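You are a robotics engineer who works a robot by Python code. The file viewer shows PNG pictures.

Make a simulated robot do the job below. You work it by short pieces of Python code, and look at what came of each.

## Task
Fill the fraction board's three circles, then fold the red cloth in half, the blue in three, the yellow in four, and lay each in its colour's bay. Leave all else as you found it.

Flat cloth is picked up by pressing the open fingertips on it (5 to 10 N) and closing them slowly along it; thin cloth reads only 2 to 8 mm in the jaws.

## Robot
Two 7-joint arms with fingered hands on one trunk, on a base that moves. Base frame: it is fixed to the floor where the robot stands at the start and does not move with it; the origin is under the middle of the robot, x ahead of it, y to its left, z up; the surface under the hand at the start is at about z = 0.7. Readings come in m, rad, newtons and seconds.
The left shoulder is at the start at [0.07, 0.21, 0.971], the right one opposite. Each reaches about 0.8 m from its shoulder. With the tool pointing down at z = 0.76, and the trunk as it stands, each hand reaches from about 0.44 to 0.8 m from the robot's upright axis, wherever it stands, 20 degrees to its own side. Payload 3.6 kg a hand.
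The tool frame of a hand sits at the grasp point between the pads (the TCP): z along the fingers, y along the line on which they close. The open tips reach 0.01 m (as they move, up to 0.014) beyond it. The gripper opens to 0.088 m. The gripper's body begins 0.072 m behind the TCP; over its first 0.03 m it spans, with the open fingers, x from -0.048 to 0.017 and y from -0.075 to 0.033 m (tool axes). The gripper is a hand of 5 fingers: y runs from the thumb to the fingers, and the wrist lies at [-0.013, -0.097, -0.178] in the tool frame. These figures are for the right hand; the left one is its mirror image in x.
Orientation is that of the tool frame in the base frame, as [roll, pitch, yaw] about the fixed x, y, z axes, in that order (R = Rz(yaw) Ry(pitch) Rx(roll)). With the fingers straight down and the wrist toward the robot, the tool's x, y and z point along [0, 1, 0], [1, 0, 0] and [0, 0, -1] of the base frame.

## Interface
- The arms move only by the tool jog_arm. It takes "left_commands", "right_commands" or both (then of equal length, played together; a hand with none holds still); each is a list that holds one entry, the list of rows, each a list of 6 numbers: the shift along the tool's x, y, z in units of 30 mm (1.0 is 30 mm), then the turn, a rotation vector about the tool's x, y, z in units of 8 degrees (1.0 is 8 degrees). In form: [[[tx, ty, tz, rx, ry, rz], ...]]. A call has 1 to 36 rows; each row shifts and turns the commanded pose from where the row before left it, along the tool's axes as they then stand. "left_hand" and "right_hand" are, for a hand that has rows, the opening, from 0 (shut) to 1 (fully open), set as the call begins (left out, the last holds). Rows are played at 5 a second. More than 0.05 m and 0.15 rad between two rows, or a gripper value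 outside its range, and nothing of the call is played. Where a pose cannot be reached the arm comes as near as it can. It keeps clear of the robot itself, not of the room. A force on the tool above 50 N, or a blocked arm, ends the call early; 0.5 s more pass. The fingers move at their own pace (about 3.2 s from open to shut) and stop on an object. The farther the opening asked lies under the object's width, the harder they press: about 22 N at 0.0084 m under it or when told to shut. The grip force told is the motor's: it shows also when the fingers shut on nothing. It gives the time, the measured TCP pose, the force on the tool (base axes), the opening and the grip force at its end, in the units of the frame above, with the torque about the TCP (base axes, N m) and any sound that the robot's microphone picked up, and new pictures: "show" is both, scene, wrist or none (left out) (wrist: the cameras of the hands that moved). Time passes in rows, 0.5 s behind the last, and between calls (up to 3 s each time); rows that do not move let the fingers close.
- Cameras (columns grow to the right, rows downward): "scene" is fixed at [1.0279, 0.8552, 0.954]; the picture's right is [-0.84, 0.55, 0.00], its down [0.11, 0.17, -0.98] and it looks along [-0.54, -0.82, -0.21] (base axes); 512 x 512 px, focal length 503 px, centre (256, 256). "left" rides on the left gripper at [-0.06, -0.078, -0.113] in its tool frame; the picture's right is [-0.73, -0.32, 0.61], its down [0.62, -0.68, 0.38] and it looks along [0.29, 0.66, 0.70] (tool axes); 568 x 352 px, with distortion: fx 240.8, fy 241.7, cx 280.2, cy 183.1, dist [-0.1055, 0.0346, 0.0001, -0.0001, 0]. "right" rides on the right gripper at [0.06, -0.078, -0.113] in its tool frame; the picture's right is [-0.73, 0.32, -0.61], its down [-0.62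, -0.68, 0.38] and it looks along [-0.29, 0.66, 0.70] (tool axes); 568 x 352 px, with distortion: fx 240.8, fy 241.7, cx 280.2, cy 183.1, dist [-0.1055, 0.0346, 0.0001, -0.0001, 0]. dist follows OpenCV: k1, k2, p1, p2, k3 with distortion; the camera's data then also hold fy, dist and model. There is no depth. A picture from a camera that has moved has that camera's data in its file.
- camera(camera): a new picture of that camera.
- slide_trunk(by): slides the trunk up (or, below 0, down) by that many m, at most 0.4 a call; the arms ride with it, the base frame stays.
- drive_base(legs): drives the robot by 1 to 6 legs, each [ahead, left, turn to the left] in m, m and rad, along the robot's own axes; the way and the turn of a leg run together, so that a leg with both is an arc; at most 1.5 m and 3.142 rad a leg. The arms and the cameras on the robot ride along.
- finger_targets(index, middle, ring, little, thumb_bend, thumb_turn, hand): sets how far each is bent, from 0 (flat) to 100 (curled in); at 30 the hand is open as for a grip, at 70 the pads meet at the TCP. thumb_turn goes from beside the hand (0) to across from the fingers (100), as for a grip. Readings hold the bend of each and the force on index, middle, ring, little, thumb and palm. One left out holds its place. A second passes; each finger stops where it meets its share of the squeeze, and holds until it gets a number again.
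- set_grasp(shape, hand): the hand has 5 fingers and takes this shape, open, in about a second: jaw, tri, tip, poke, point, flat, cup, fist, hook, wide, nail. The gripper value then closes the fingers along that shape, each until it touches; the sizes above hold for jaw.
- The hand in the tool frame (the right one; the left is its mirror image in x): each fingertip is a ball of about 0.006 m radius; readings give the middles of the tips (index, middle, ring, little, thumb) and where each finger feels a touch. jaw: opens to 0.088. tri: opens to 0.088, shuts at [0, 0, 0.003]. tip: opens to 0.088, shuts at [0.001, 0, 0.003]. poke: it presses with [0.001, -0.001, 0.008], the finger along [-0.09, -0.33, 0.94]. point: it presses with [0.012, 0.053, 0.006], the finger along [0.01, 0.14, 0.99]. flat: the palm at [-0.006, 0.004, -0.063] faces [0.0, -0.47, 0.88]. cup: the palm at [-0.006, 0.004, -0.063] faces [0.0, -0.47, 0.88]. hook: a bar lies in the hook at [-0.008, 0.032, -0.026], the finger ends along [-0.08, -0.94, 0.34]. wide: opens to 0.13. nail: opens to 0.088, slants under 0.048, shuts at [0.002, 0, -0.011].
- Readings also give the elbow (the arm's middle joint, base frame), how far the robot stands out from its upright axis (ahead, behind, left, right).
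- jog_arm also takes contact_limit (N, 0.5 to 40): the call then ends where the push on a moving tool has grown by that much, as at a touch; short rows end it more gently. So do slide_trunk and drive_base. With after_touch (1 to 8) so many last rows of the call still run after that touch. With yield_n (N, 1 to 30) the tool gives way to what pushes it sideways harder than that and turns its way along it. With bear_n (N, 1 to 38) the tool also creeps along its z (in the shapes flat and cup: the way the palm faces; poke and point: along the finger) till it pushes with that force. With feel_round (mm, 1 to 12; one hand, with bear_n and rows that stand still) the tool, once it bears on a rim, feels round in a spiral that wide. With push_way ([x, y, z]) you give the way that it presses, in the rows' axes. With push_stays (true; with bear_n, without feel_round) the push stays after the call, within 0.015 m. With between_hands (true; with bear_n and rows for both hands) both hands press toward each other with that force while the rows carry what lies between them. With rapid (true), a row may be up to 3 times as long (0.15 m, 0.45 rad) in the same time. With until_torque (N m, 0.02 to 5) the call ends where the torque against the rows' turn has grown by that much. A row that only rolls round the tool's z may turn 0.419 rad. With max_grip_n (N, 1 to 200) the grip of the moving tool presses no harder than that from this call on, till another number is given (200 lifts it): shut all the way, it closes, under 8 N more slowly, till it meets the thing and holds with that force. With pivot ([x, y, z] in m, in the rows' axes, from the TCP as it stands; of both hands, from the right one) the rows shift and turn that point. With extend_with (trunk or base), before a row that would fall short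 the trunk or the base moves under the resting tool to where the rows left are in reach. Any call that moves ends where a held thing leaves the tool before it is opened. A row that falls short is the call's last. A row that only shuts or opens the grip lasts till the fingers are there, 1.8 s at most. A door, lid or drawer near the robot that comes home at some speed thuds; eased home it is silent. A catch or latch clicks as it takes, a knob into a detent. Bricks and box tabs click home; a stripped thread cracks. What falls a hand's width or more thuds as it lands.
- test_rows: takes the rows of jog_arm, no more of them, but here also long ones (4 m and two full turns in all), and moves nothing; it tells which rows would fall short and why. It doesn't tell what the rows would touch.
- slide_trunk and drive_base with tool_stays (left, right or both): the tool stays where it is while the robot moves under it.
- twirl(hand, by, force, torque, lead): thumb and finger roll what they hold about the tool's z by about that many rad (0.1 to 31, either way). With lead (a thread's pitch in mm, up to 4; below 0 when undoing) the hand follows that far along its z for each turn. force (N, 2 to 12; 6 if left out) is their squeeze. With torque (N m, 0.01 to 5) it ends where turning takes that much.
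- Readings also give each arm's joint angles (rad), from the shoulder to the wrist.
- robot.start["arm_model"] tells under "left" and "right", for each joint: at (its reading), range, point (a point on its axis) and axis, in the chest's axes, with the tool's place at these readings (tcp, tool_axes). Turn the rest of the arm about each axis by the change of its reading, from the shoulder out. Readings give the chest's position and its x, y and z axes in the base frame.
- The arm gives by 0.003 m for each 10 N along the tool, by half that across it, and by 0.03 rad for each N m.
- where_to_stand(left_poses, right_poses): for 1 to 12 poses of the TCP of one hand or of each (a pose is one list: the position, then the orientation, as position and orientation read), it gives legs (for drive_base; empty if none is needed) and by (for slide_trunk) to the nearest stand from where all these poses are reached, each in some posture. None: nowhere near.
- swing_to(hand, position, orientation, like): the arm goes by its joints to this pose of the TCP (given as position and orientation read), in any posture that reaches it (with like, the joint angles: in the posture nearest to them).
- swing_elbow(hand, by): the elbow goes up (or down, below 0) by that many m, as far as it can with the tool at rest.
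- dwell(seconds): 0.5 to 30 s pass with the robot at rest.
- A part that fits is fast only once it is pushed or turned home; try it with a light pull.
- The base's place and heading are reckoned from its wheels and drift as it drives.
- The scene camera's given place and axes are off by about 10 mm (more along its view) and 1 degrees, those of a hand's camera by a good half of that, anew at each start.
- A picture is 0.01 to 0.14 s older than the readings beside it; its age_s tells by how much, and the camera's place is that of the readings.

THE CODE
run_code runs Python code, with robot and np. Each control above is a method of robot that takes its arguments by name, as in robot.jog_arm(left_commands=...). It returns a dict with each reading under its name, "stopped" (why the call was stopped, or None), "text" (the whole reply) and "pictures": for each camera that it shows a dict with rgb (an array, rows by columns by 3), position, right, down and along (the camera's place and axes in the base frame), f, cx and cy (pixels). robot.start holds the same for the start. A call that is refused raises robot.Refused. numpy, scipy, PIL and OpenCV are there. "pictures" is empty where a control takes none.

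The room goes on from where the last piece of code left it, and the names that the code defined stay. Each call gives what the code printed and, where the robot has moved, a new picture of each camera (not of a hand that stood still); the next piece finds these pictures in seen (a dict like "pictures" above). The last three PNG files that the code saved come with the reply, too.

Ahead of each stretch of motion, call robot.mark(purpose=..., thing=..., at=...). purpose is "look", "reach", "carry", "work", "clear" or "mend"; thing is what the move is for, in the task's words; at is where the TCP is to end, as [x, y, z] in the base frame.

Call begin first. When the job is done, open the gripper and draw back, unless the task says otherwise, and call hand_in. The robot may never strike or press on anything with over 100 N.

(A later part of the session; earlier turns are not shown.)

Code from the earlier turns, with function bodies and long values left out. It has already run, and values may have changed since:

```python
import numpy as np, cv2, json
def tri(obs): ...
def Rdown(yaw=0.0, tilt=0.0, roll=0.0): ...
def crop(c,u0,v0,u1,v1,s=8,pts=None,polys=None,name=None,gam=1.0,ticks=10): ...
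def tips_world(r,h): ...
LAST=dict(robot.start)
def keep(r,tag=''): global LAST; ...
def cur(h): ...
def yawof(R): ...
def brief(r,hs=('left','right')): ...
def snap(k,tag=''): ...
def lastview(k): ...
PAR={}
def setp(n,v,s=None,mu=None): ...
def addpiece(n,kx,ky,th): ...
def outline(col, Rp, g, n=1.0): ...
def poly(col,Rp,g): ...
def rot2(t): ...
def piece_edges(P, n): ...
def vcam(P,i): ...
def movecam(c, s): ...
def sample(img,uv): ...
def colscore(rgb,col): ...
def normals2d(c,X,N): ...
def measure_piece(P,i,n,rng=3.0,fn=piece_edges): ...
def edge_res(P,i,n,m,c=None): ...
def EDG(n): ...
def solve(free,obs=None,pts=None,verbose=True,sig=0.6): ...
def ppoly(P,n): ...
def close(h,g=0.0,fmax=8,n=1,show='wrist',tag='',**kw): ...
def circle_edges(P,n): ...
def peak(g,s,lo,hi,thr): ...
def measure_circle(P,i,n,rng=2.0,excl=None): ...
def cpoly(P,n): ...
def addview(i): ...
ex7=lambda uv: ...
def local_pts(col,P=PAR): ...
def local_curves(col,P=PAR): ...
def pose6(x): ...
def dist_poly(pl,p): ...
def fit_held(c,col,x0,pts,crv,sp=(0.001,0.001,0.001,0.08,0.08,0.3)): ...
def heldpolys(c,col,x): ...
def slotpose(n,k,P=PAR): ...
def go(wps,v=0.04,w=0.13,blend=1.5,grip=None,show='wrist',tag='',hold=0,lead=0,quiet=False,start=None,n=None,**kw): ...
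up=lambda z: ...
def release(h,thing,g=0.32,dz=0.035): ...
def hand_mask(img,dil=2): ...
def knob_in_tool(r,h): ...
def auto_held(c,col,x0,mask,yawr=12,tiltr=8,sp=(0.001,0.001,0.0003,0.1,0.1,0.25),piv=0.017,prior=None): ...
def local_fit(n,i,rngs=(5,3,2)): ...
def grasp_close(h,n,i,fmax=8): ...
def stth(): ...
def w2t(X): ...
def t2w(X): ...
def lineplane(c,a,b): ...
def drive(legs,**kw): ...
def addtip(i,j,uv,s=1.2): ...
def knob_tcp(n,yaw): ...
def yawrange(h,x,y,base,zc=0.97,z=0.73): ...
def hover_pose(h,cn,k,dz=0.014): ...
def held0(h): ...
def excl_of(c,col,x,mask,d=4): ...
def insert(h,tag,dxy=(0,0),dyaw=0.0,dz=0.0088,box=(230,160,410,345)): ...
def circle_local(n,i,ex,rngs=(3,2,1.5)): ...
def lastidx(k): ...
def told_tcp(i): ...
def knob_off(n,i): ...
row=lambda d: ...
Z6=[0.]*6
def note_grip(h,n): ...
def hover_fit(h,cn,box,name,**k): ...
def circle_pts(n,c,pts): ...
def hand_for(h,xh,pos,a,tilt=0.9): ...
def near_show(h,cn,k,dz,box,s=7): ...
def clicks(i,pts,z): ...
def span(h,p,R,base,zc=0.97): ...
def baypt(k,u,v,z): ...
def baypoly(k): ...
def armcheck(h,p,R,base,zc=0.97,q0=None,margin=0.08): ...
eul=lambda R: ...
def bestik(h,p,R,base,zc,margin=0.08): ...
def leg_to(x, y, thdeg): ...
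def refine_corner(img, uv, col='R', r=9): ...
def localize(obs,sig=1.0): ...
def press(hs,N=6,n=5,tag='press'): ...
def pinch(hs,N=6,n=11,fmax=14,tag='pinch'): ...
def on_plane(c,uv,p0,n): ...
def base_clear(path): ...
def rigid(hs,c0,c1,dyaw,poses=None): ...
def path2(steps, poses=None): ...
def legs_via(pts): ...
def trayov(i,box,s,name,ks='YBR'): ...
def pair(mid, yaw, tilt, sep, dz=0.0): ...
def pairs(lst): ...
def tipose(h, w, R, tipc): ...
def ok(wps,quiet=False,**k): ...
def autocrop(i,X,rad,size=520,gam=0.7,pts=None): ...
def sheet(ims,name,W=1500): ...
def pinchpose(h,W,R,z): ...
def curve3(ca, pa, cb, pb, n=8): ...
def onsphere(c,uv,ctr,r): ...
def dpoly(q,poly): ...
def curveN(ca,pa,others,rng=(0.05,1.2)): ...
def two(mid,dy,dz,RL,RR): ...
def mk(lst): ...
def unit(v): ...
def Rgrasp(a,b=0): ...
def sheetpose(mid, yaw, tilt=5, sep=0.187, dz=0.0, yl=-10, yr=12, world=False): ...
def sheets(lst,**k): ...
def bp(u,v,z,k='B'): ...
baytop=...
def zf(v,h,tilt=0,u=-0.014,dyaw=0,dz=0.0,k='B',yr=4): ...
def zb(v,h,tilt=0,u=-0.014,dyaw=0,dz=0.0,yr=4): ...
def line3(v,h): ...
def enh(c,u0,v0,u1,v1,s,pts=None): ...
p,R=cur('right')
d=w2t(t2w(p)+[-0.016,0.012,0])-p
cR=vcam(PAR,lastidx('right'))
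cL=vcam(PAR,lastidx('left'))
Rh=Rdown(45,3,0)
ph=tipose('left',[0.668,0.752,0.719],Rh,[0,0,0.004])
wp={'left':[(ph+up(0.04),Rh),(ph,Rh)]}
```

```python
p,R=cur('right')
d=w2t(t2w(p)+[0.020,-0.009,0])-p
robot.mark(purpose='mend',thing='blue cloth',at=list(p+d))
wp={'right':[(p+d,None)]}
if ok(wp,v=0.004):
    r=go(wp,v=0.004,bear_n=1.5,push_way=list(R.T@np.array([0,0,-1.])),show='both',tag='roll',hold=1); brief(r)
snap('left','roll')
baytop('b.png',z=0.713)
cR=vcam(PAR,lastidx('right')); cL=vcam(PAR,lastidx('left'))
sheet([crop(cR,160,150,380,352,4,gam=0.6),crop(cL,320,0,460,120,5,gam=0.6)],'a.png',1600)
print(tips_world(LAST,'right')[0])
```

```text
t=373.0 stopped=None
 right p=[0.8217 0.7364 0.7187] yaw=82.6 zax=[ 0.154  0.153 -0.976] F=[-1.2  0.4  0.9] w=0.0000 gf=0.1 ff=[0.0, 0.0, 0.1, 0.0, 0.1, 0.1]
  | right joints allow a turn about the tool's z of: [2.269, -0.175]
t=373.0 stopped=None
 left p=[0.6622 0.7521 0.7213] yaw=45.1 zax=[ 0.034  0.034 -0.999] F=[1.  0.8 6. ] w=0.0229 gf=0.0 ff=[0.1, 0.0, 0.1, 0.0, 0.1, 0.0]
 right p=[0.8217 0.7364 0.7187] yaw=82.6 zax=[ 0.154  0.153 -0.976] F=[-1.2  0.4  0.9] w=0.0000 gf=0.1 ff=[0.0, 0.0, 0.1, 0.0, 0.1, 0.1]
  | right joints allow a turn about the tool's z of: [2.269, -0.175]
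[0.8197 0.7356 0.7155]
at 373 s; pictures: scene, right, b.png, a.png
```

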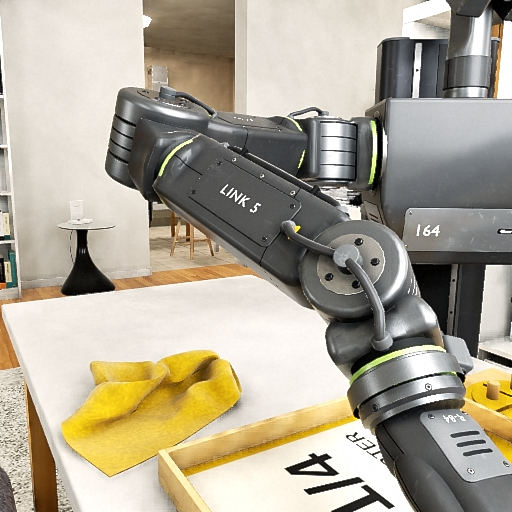

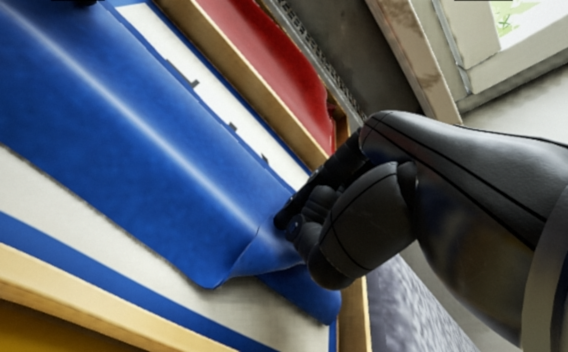

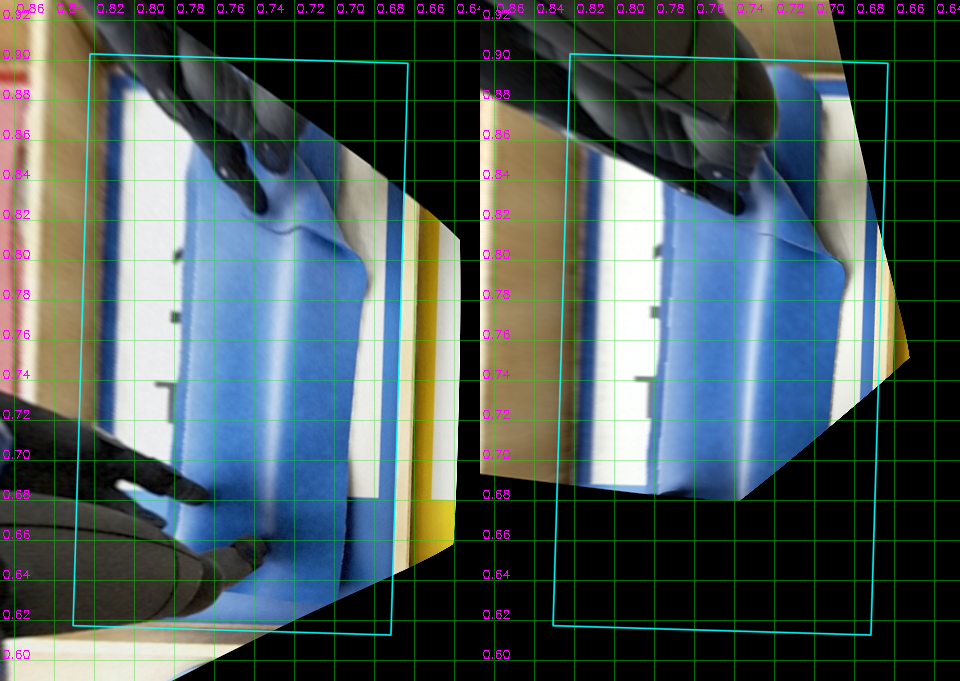

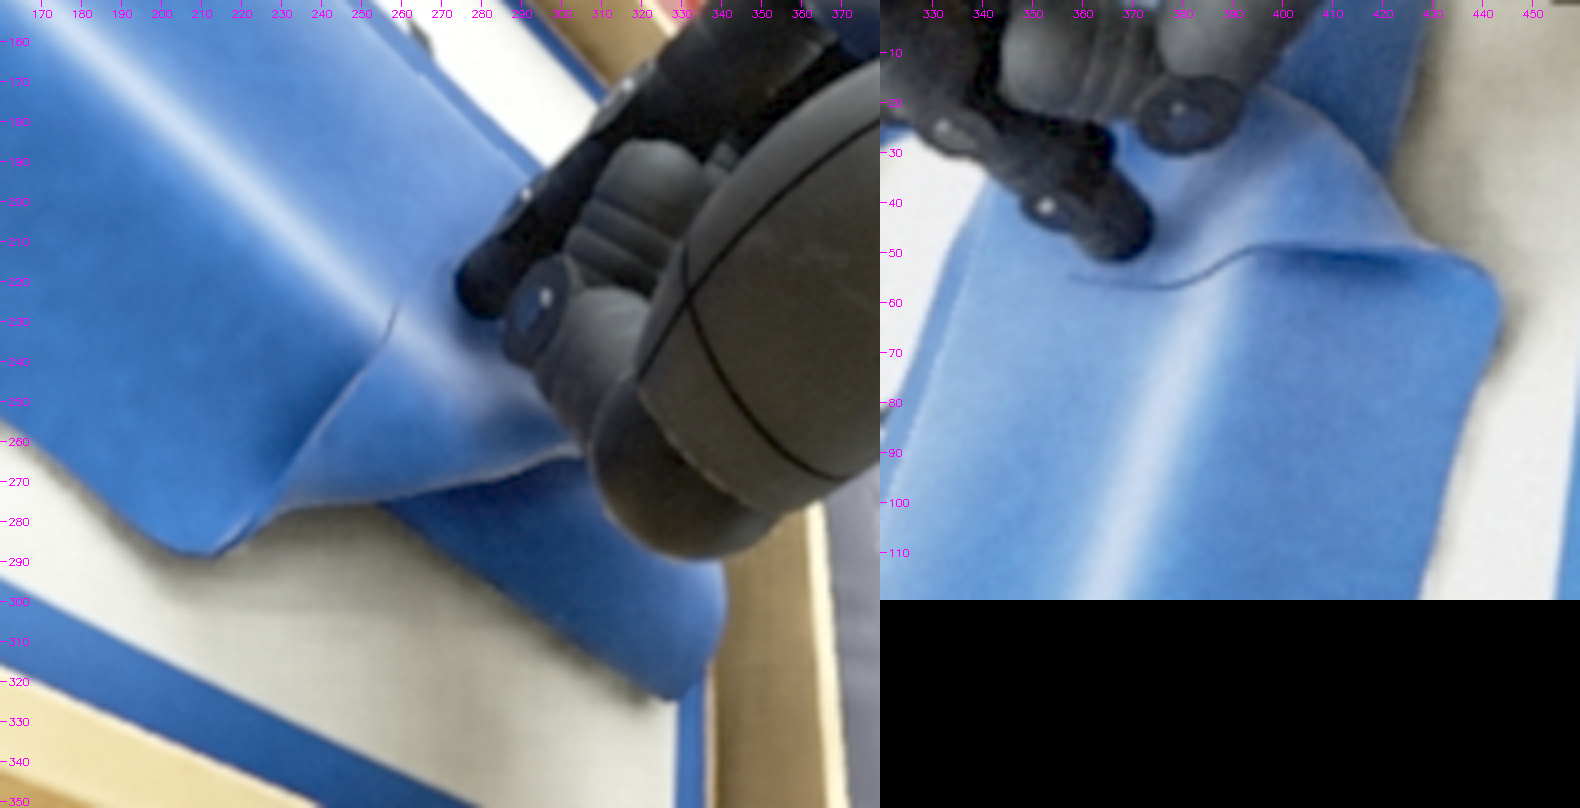

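```python
p,R=cur('right')
d=w2t(t2w(p)+[0.018,-0.018,0])-p
robot.mark(purpose='mend',thing='blue cloth',at=list(p+d))
wp={'right':[(p+d,None)]}
if ok(wp,v=0.004):
    r=go(wp,v=0.004,bear_n=2.5,push_way=list(R.T@np.array([0,0,-1.])),show='both',tag='roll',hold=0,lead=1); brief(r)
snap('left','roll')
baytop('b.png',z=0.713)
cR=vcam(PAR,lastidx('right')); cL=vcam(PAR,lastidx('left'))
sheet([crop(cR,160,150,380,352,4,gam=0.6),crop(cL,320,0,460,120,5,gam=0.6)],'a.png',1600)
print(tips_world(LAST,'right')[0])
```

```text
t=375.2 stopped=None
 right p=[0.8389 0.7195 0.7186] yaw=82.7 zax=[ 0.153  0.158 -0.975] F=[-2.4  2.   2.2] w=0.0000 gf=0.1 ff=[0.0, 0.0, 0.0, 0.0, 0.0, 0.0]
  | right joints allow a turn about the tool's z of: [2.269, -0.175]
t=375.2 stopped=None
 left p=[0.6621 0.7521 0.7212] yaw=45.1 zax=[ 0.034  0.034 -0.999] F=[1.  0.5 6.7] w=0.0229 gf=0.0 ff=[0.0, 0.1, 0.1, 0.1, 0.1, 0.0]
 right p=[0.8389 0.7195 0.7186] yaw=82.7 zax=[ 0.153  0.158 -0.975] F=[-2.4  2.   2.2] w=0.0000 gf=0.1 ff=[0.0, 0.0, 0.0, 0.0, 0.0, 0.0]
  | right joints allow a turn about the tool's z of: [2.269, -0.175]
[0.8368 0.7203 0.7168]
at 375 s; pictures: scene, right, b.png, a.png
```

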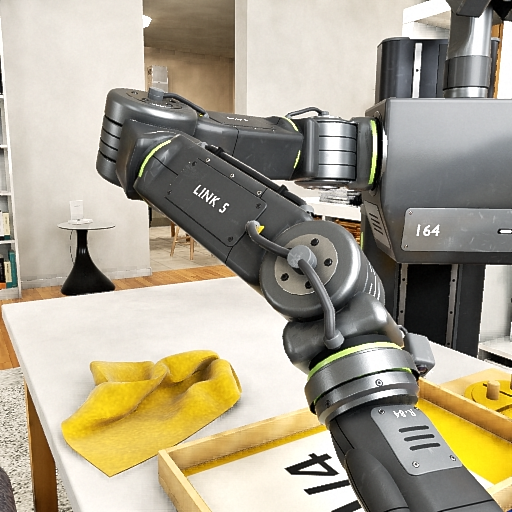

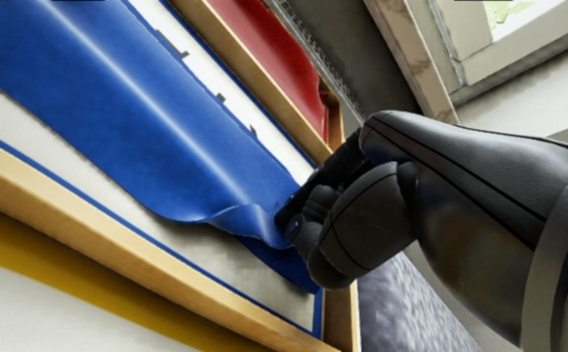

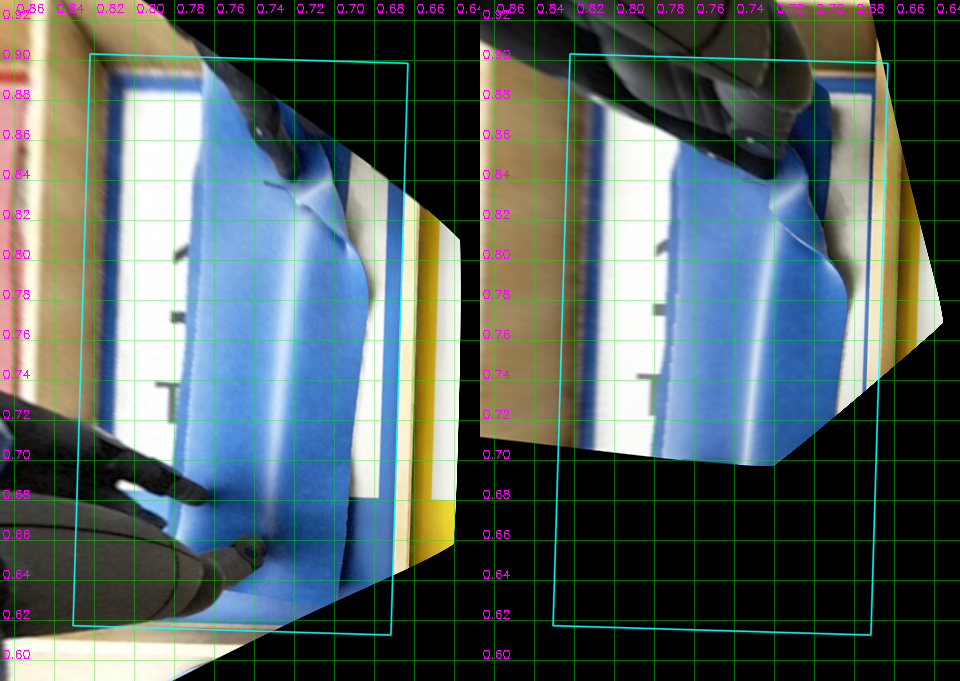

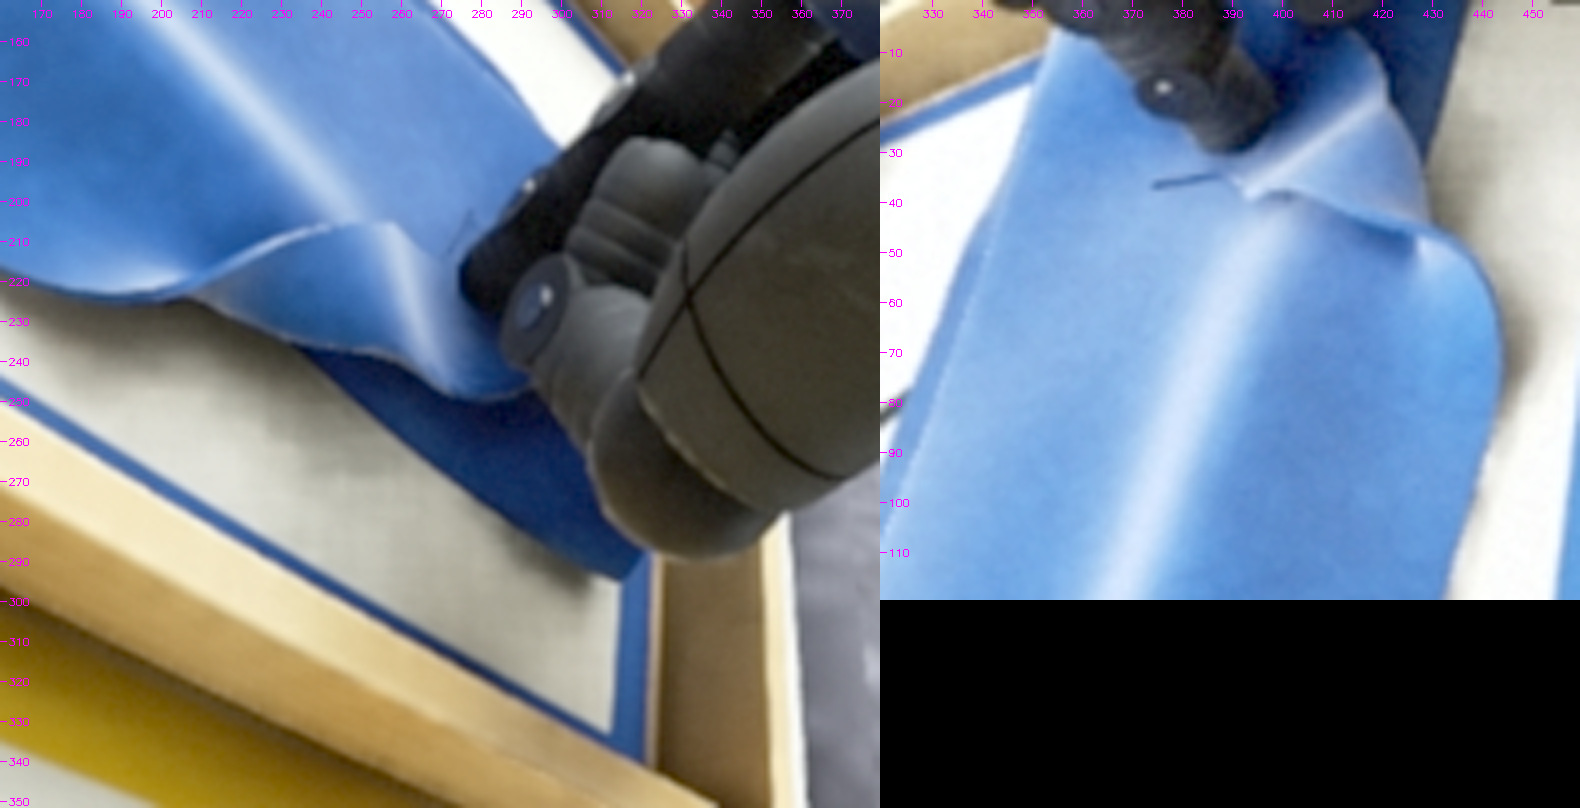

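```python
cR=vcam(PAR,lastidx('right')); cL=vcam(PAR,lastidx('left'))
polyR=np.array([(277,203),(270,216),(265,213),(258,205),(246,205),(230,209),(215,217),(205,221),(185,224),(160,216),(130,196)],float)
pa=np.array([(374,37),(387,35),(393,39),(400,38),(412,42),(420,43),(428,44),(436,49),(442,60),(444,72),(442,90)],float)
print(curveN(cL,pa,[(cR,polyR)],rng=(0.1,0.4)))
print(tri([(cL,(393,39)),(cR,(258,205))]), tri([(cL,(374,37)),(cR,(277,203))]))
print(tri([(cL,(420,20)),(cR,(269,244))]))
print(cL['position'],cR['position'])
sheet([crop(cR,180,185,300,260,8,gam=0.6),crop(cL,365,0,450,80,8,gam=0.6)],'a.png',1700)
```

```text
[[0.8419 0.7367 0.7108 0.0936]
 [0.8391 0.7258 0.7105 0.0584]
 [0.8208 0.7161 0.7184 0.0906]
 [0.8142 0.7094 0.722  0.2204]
 [0.8061 0.7009 0.7222 0.1624]
 [0.803  0.6959 0.7222 0.2506]
 [0.7998 0.6911 0.7223 0.0455]
 [0.7955 0.6868 0.7207 0.268 ]
 [0.7895 0.6838 0.7168 0.2219]
 [0.7809 0.6824 0.7155 0.0159]
 [0.7695 0.6829 0.7137 1.8783]]
(array([0.8222, 0.7169, 0.718 ]), [array([-0.7, -0.7]), array([-1.1,  0.6])]) (array([0.8411, 0.7364, 0.7116]), [array([-0.2, -0.3]), array([-0.4,  0.2])])
(array([0.8368, 0.7012, 0.7157]), [array([-1.1, -1.1]), array([-1.8,  1. ])])
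[0.6587 0.6577 0.834 ] [0.7649 0.6332 0.8006]
at 375 s; pictures: a.png
```

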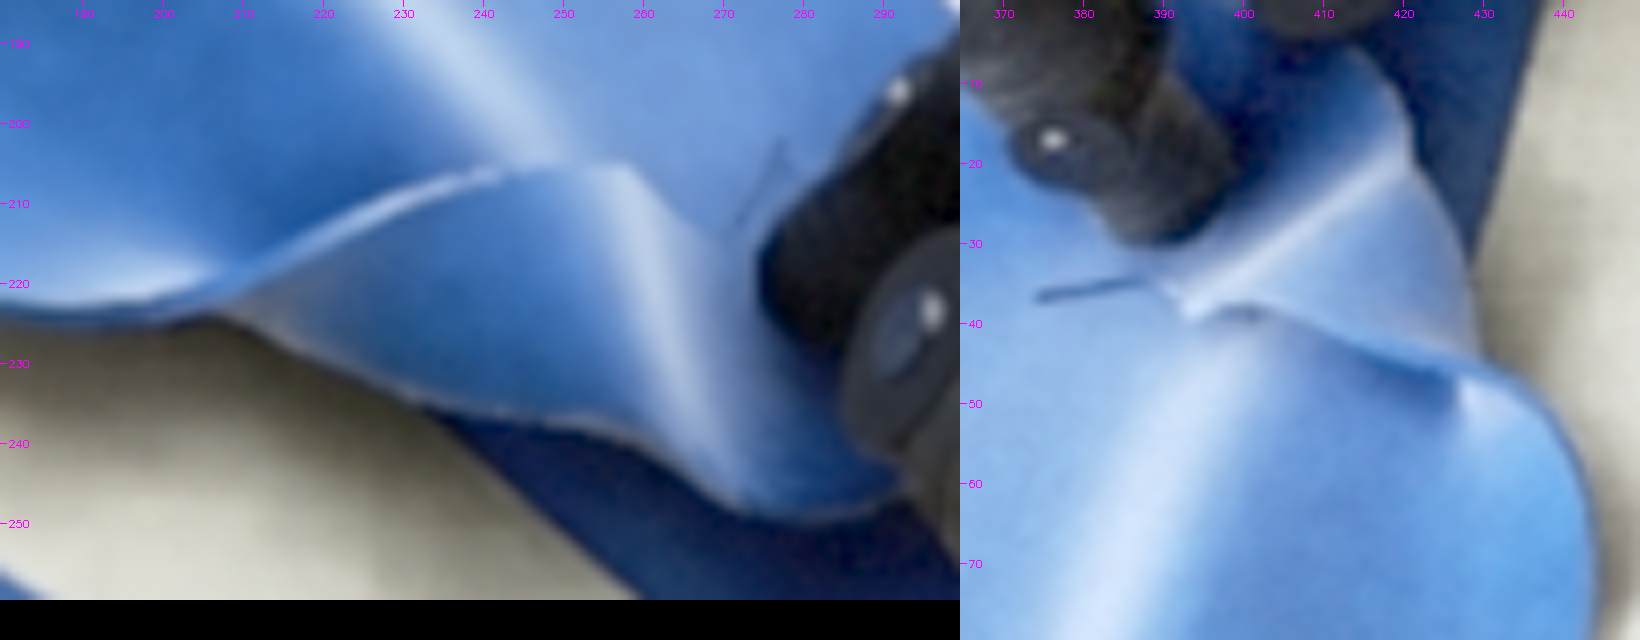

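```python
p,R=cur('right')
tipc=np.array(LAST['right_fingertips'][0])
p1=tipose('right',[0.795,0.708,0.738],R,tipc)
robot.mark(purpose='mend',thing='blue cloth',at=list(p1))
wp={'right':[(p+up(0.02),None),(p1,None)]}
if ok(wp,v=[0.008,0.02]):
    r=go(wp,v=[0.008,0.02],show='both',tag='entry'); brief(r)
snap('left','entry')
baytop('b.png',z=0.713)
cR=vcam(PAR,lastidx('right')); cL=vcam(PAR,lastidx('left'))
sheet([crop(cR,180,150,400,352,4,gam=0.6),crop(cL,320,0,460,120,5,gam=0.6)],'a.png',1600)
print(tips_world(LAST,'right')[0])
```

```text
t=377.4 stopped=None
 right p=[0.7928 0.7059 0.7389] yaw=82.6 zax=[ 0.155  0.157 -0.975] F=[-0.3 -0.1 -0.8] w=0.0000 gf=0.0 ff=[0.0, 0.1, 0.0, 0.1, 0.0, 0.0]
  | right joints allow a turn about the tool's z of: [2.269, -0.175]
t=377.4 stopped=None
 left p=[0.6624 0.7519 0.7213] yaw=45.1 zax=[ 0.033  0.036 -0.999] F=[1.1 0.8 7. ] w=0.0229 gf=0.1 ff=[0.0, 0.0, 0.0, 0.0, 0.0, 0.0]
 right p=[0.7928 0.7059 0.7389] yaw=82.6 zax=[ 0.155  0.157 -0.975] F=[-0.3 -0.1 -0.8] w=0.0000 gf=0.0 ff=[0.0, 0.1, 0.0, 0.1, 0.0, 0.0]
  | right joints allow a turn about the tool's z of: [2.269, -0.175]
[0.7907 0.7067 0.737 ]
at 377 s; pictures: scene, right, b.png, a.png
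```

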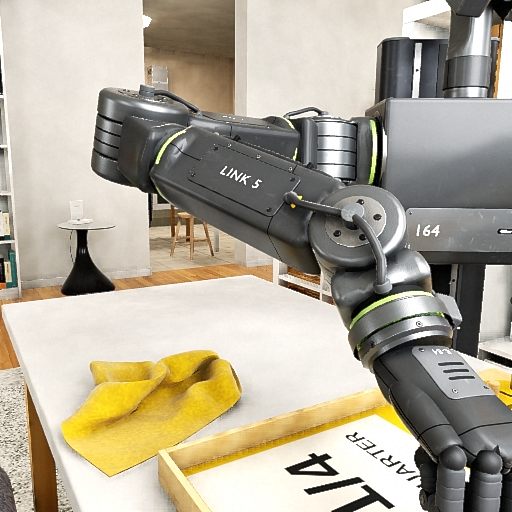

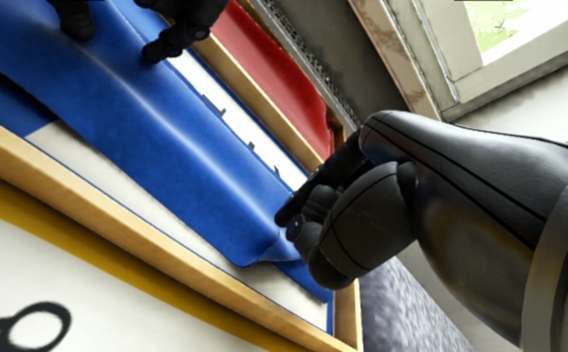

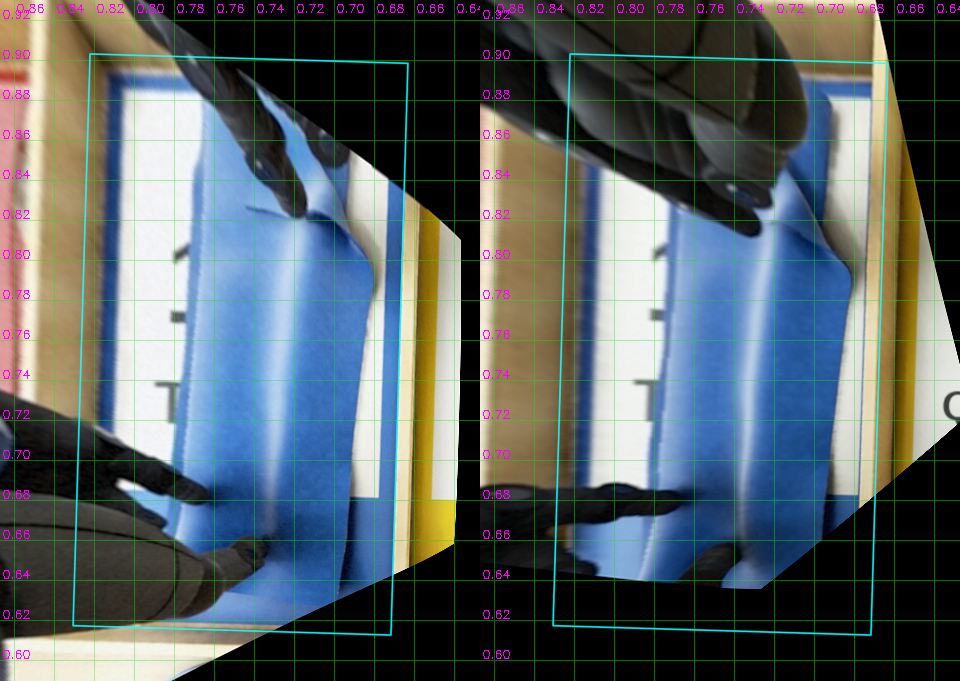

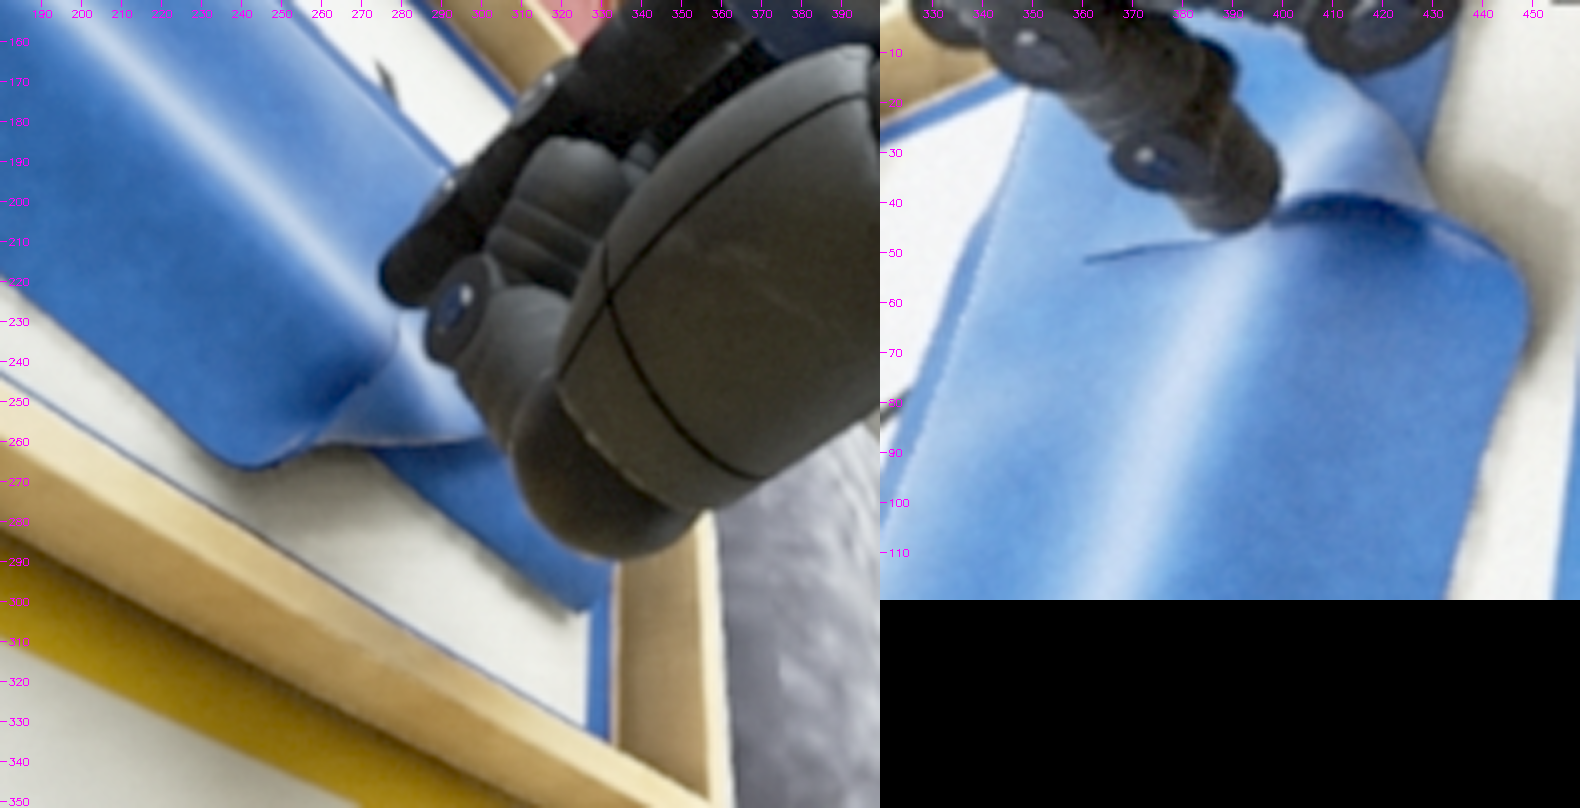

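```python
polyR=np.array([(280,226),(279,233),(274,240),(268,247),(260,255),(252,262),(242,266),(234,261),(220,248)],float)
pa=np.array([(392,46),(399,43),(405,39),(412,38),(420,39),(428,43),(438,48),(445,53),(449,62),(447,75)],float)
print(curveN(cL,pa,[(cR,polyR)],rng=(0.1,0.4)))
sheet([crop(cR,220,205,320,285,8,gam=0.6),crop(cL,355,0,460,80,8,gam=0.6)],'a.png',1700)
R=cur('right')[1]; print('finger dir',R@np.array([-0.09,-0.33,0.94]))
print(baypoly('B'))
```

```text
[[0.814  0.7156 0.7182 0.0081]
 [0.8088 0.7089 0.7227 0.0871]
 [0.8033 0.7029 0.7283 0.0767]
 [0.8005 0.6982 0.7295 0.0102]
 [0.7985 0.6937 0.7286 0.0858]
 [0.7981 0.6902 0.7245 0.0452]
 [0.7965 0.6855 0.7204 0.0616]
 [0.7937 0.6821 0.7178 0.0969]
 [0.7844 0.6794 0.719  0.0698]
 [0.7719 0.6792 0.722  1.0224]]
finger dir [ 0.2002 -0.1869 -0.9621]
[[0.9033 0.8222 0.7295]
 [0.8986 0.6633 0.7295]
 [0.6127 0.6718 0.7295]
 [0.6174 0.8307 0.7295]]
at 377 s; pictures: a.png
```

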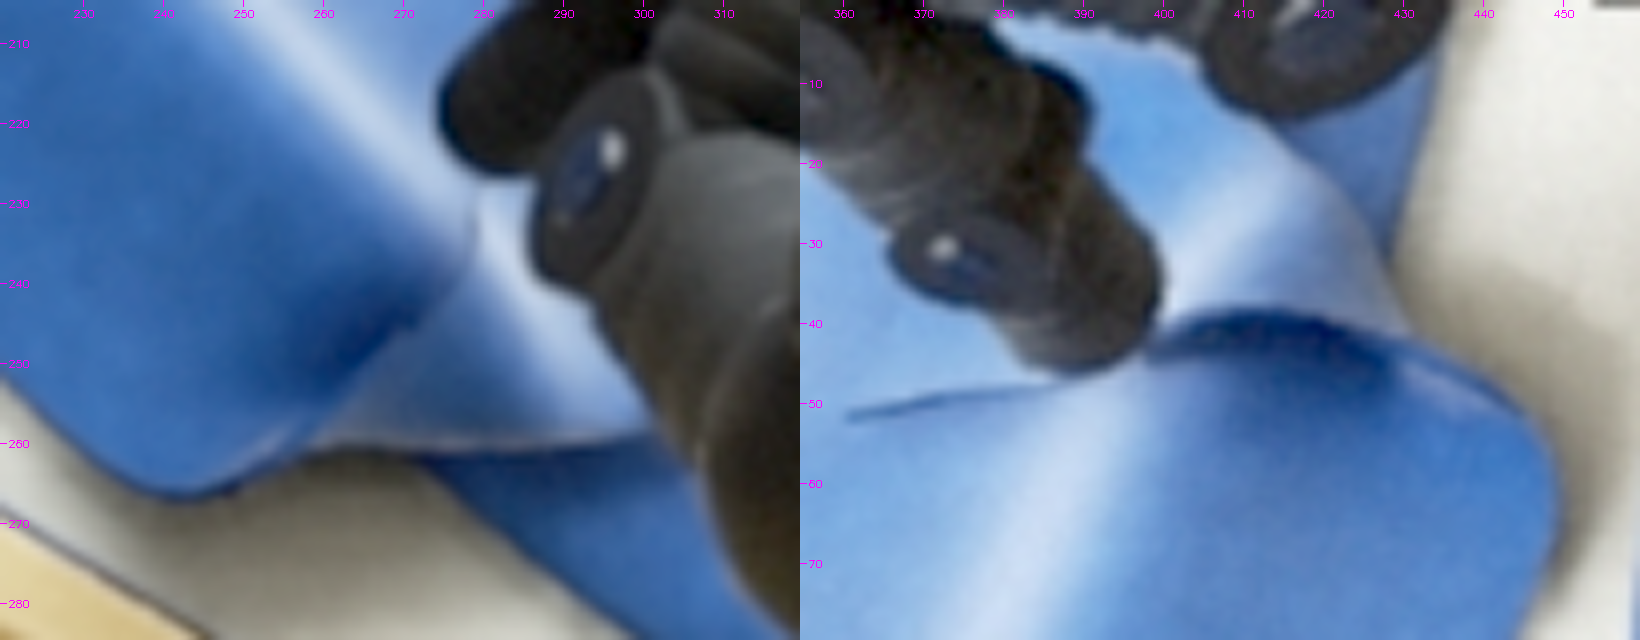

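```python
p,R=cur('right')
tipc=np.array(LAST['right_fingertips'][0])
W=[(0.782,0.700,0.728),(0.783,0.699,0.7155),(0.812,0.699,0.7155),(0.838,0.695,0.7165)]
wp={'right':[(tipose('right',w,R,tipc),R) for w in W]}
robot.mark(purpose='mend',thing='blue cloth',at=list(wp['right'][-1][0]))
if ok(wp,v=[0.012,0.008,0.008,0.008]):
    r=go(wp,v=[0.012,0.008,0.008,0.008],show='both',tag='plough',blend=1.0); brief(r)
snap('left','plough')
baytop('b.png',z=0.713)
cR=vcam(PAR,lastidx('right')); cL=vcam(PAR,lastidx('left'))
sheet([crop(cR,160,150,380,352,4,gam=0.6),crop(cL,330,0,470,120,5,gam=0.6)],'a.png',1600)
print(tips_world(LAST,'right')[0])
```

```text
t=380.4 stopped=None
 right p=[0.8339 0.6947 0.7182] yaw=82.6 zax=[ 0.153  0.157 -0.976] F=[-1.2  0.3 -0.2] w=0.0000 gf=0.2 ff=[0.0, 0.1, 0.1, 0.0, 0.1, 0.0]
  | right joints allow a turn about the tool's z of: [2.443, -0.175]
t=380.4 stopped=None
 left p=[0.6623 0.752  0.7215] yaw=45.1 zax=[ 0.033  0.036 -0.999] F=[1.  0.8 6.5] w=0.0222 gf=0.1 ff=[0.1, 0.0, 0.1, 0.1, 0.0, 0.0]
 right p=[0.8339 0.6947 0.7182] yaw=82.6 zax=[ 0.153  0.157 -0.976] F=[-1.2  0.3 -0.2] w=0.0000 gf=0.2 ff=[0.0, 0.1, 0.1, 0.0, 0.1, 0.0]
  | right joints allow a turn about the tool's z of: [2.443, -0.175]
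[0.8322 0.6956 0.7155]
at 380 s; pictures: scene, right, b.png, a.png
```

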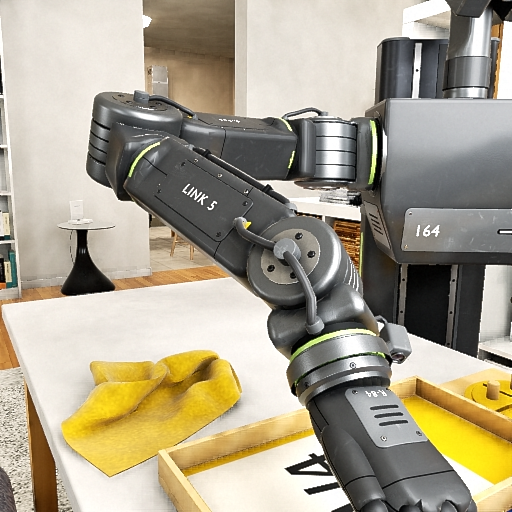

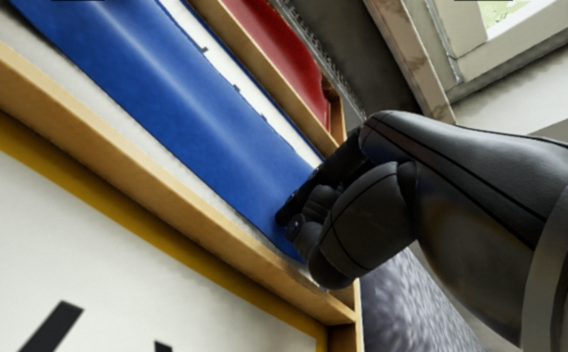

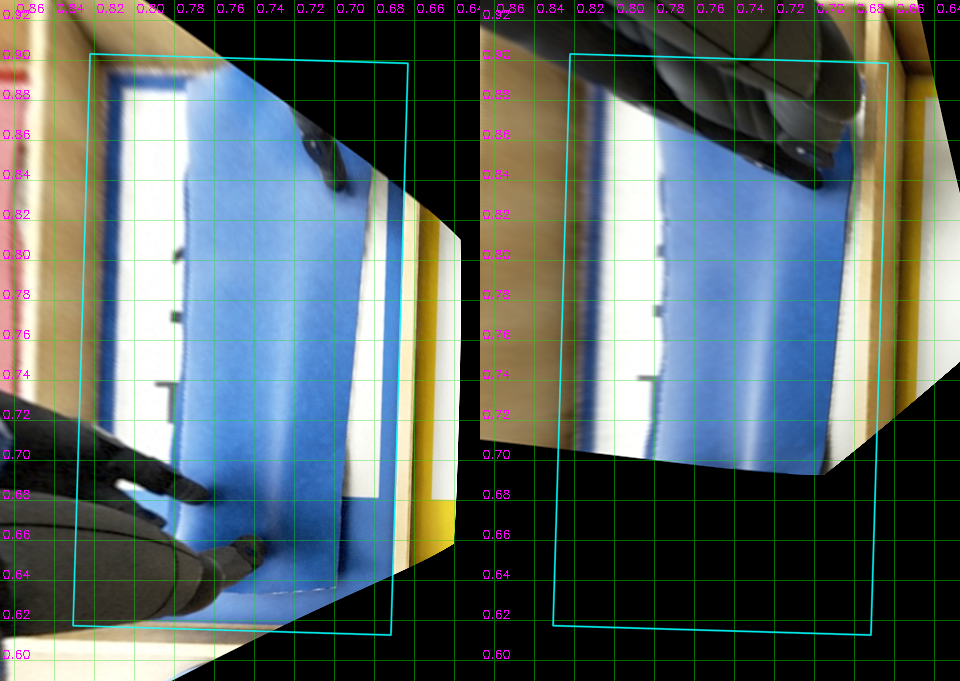

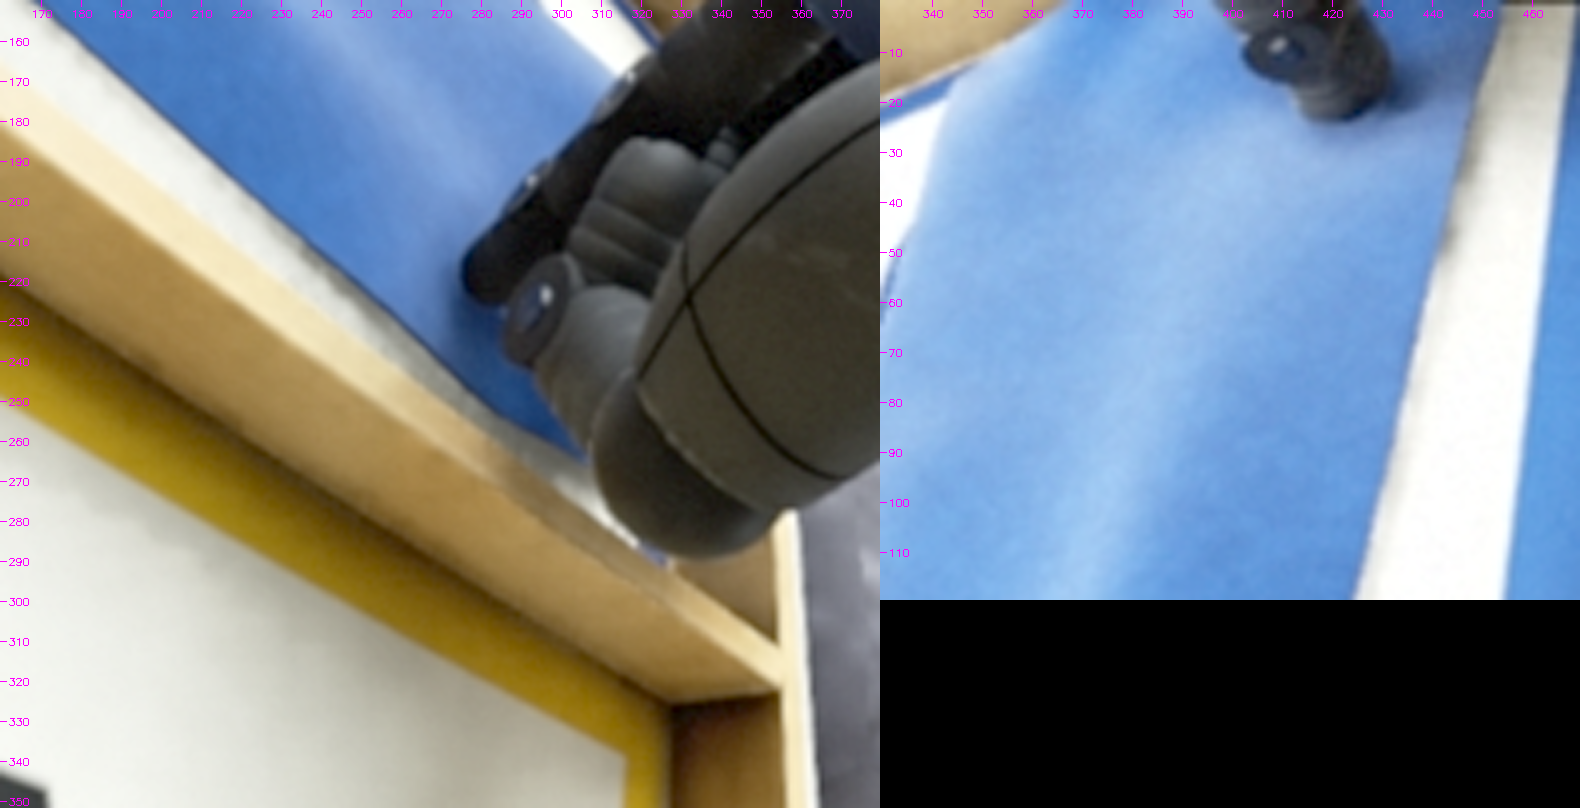

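```python
p,R=cur('right')
tipc=np.array(LAST['right_fingertips'][0])
R2=Rdown(75,5,0)
p2=tipose('right',[0.895,0.70,0.815],R2,tipc)
robot.mark(purpose='clear',thing='blue cloth',at=list(p2))
wp={'right':[(p+up(0.04),R),(p2,R2)]}
if ok(wp,v=[0.015,0.03]):
    r=go(wp,v=[0.015,0.03],show='both',tag='clearB'); brief(r)
snap('left','clearB')
baytop('b.png',z=0.713)
cR=vcam(PAR,lastidx('right')); cL=vcam(PAR,lastidx('left'))
sheet([autocrop(lastidx(k),(0.85,0.73,0.712),0.075,size=760,gam=0.6) for k in ('left','right')],'a.png',1600)
```

```text
t=382.4 stopped=None
 right p=[0.8902 0.6988 0.8179] yaw=75.1 zax=[ 0.024  0.084 -0.996] F=[ 0.1  0.2 -1.1] w=0.0000 gf=0.0 ff=[0.1, 0.1, 0.1, 0.0, 0.1, 0.1]
  | right joints allow a turn about the tool's z of: [1.745, -1.047]
t=382.4 stopped=None
 left p=[0.6624 0.7517 0.7212] yaw=45.1 zax=[ 0.033  0.036 -0.999] F=[1.3 1.1 7. ] w=0.0229 gf=0.0 ff=[0.1, 0.0, 0.0, 0.0, 0.1, 0.0]
 right p=[0.8902 0.6988 0.8179] yaw=75.1 zax=[ 0.024  0.084 -0.996] F=[ 0.1  0.2 -1.1] w=0.0000 gf=0.0 ff=[0.1, 0.1, 0.1, 0.0, 0.1, 0.1]
  | right joints allow a turn about the tool's z of: [1.745, -1.047]
at 382 s; pictures: scene, right, b.png, a.png
```

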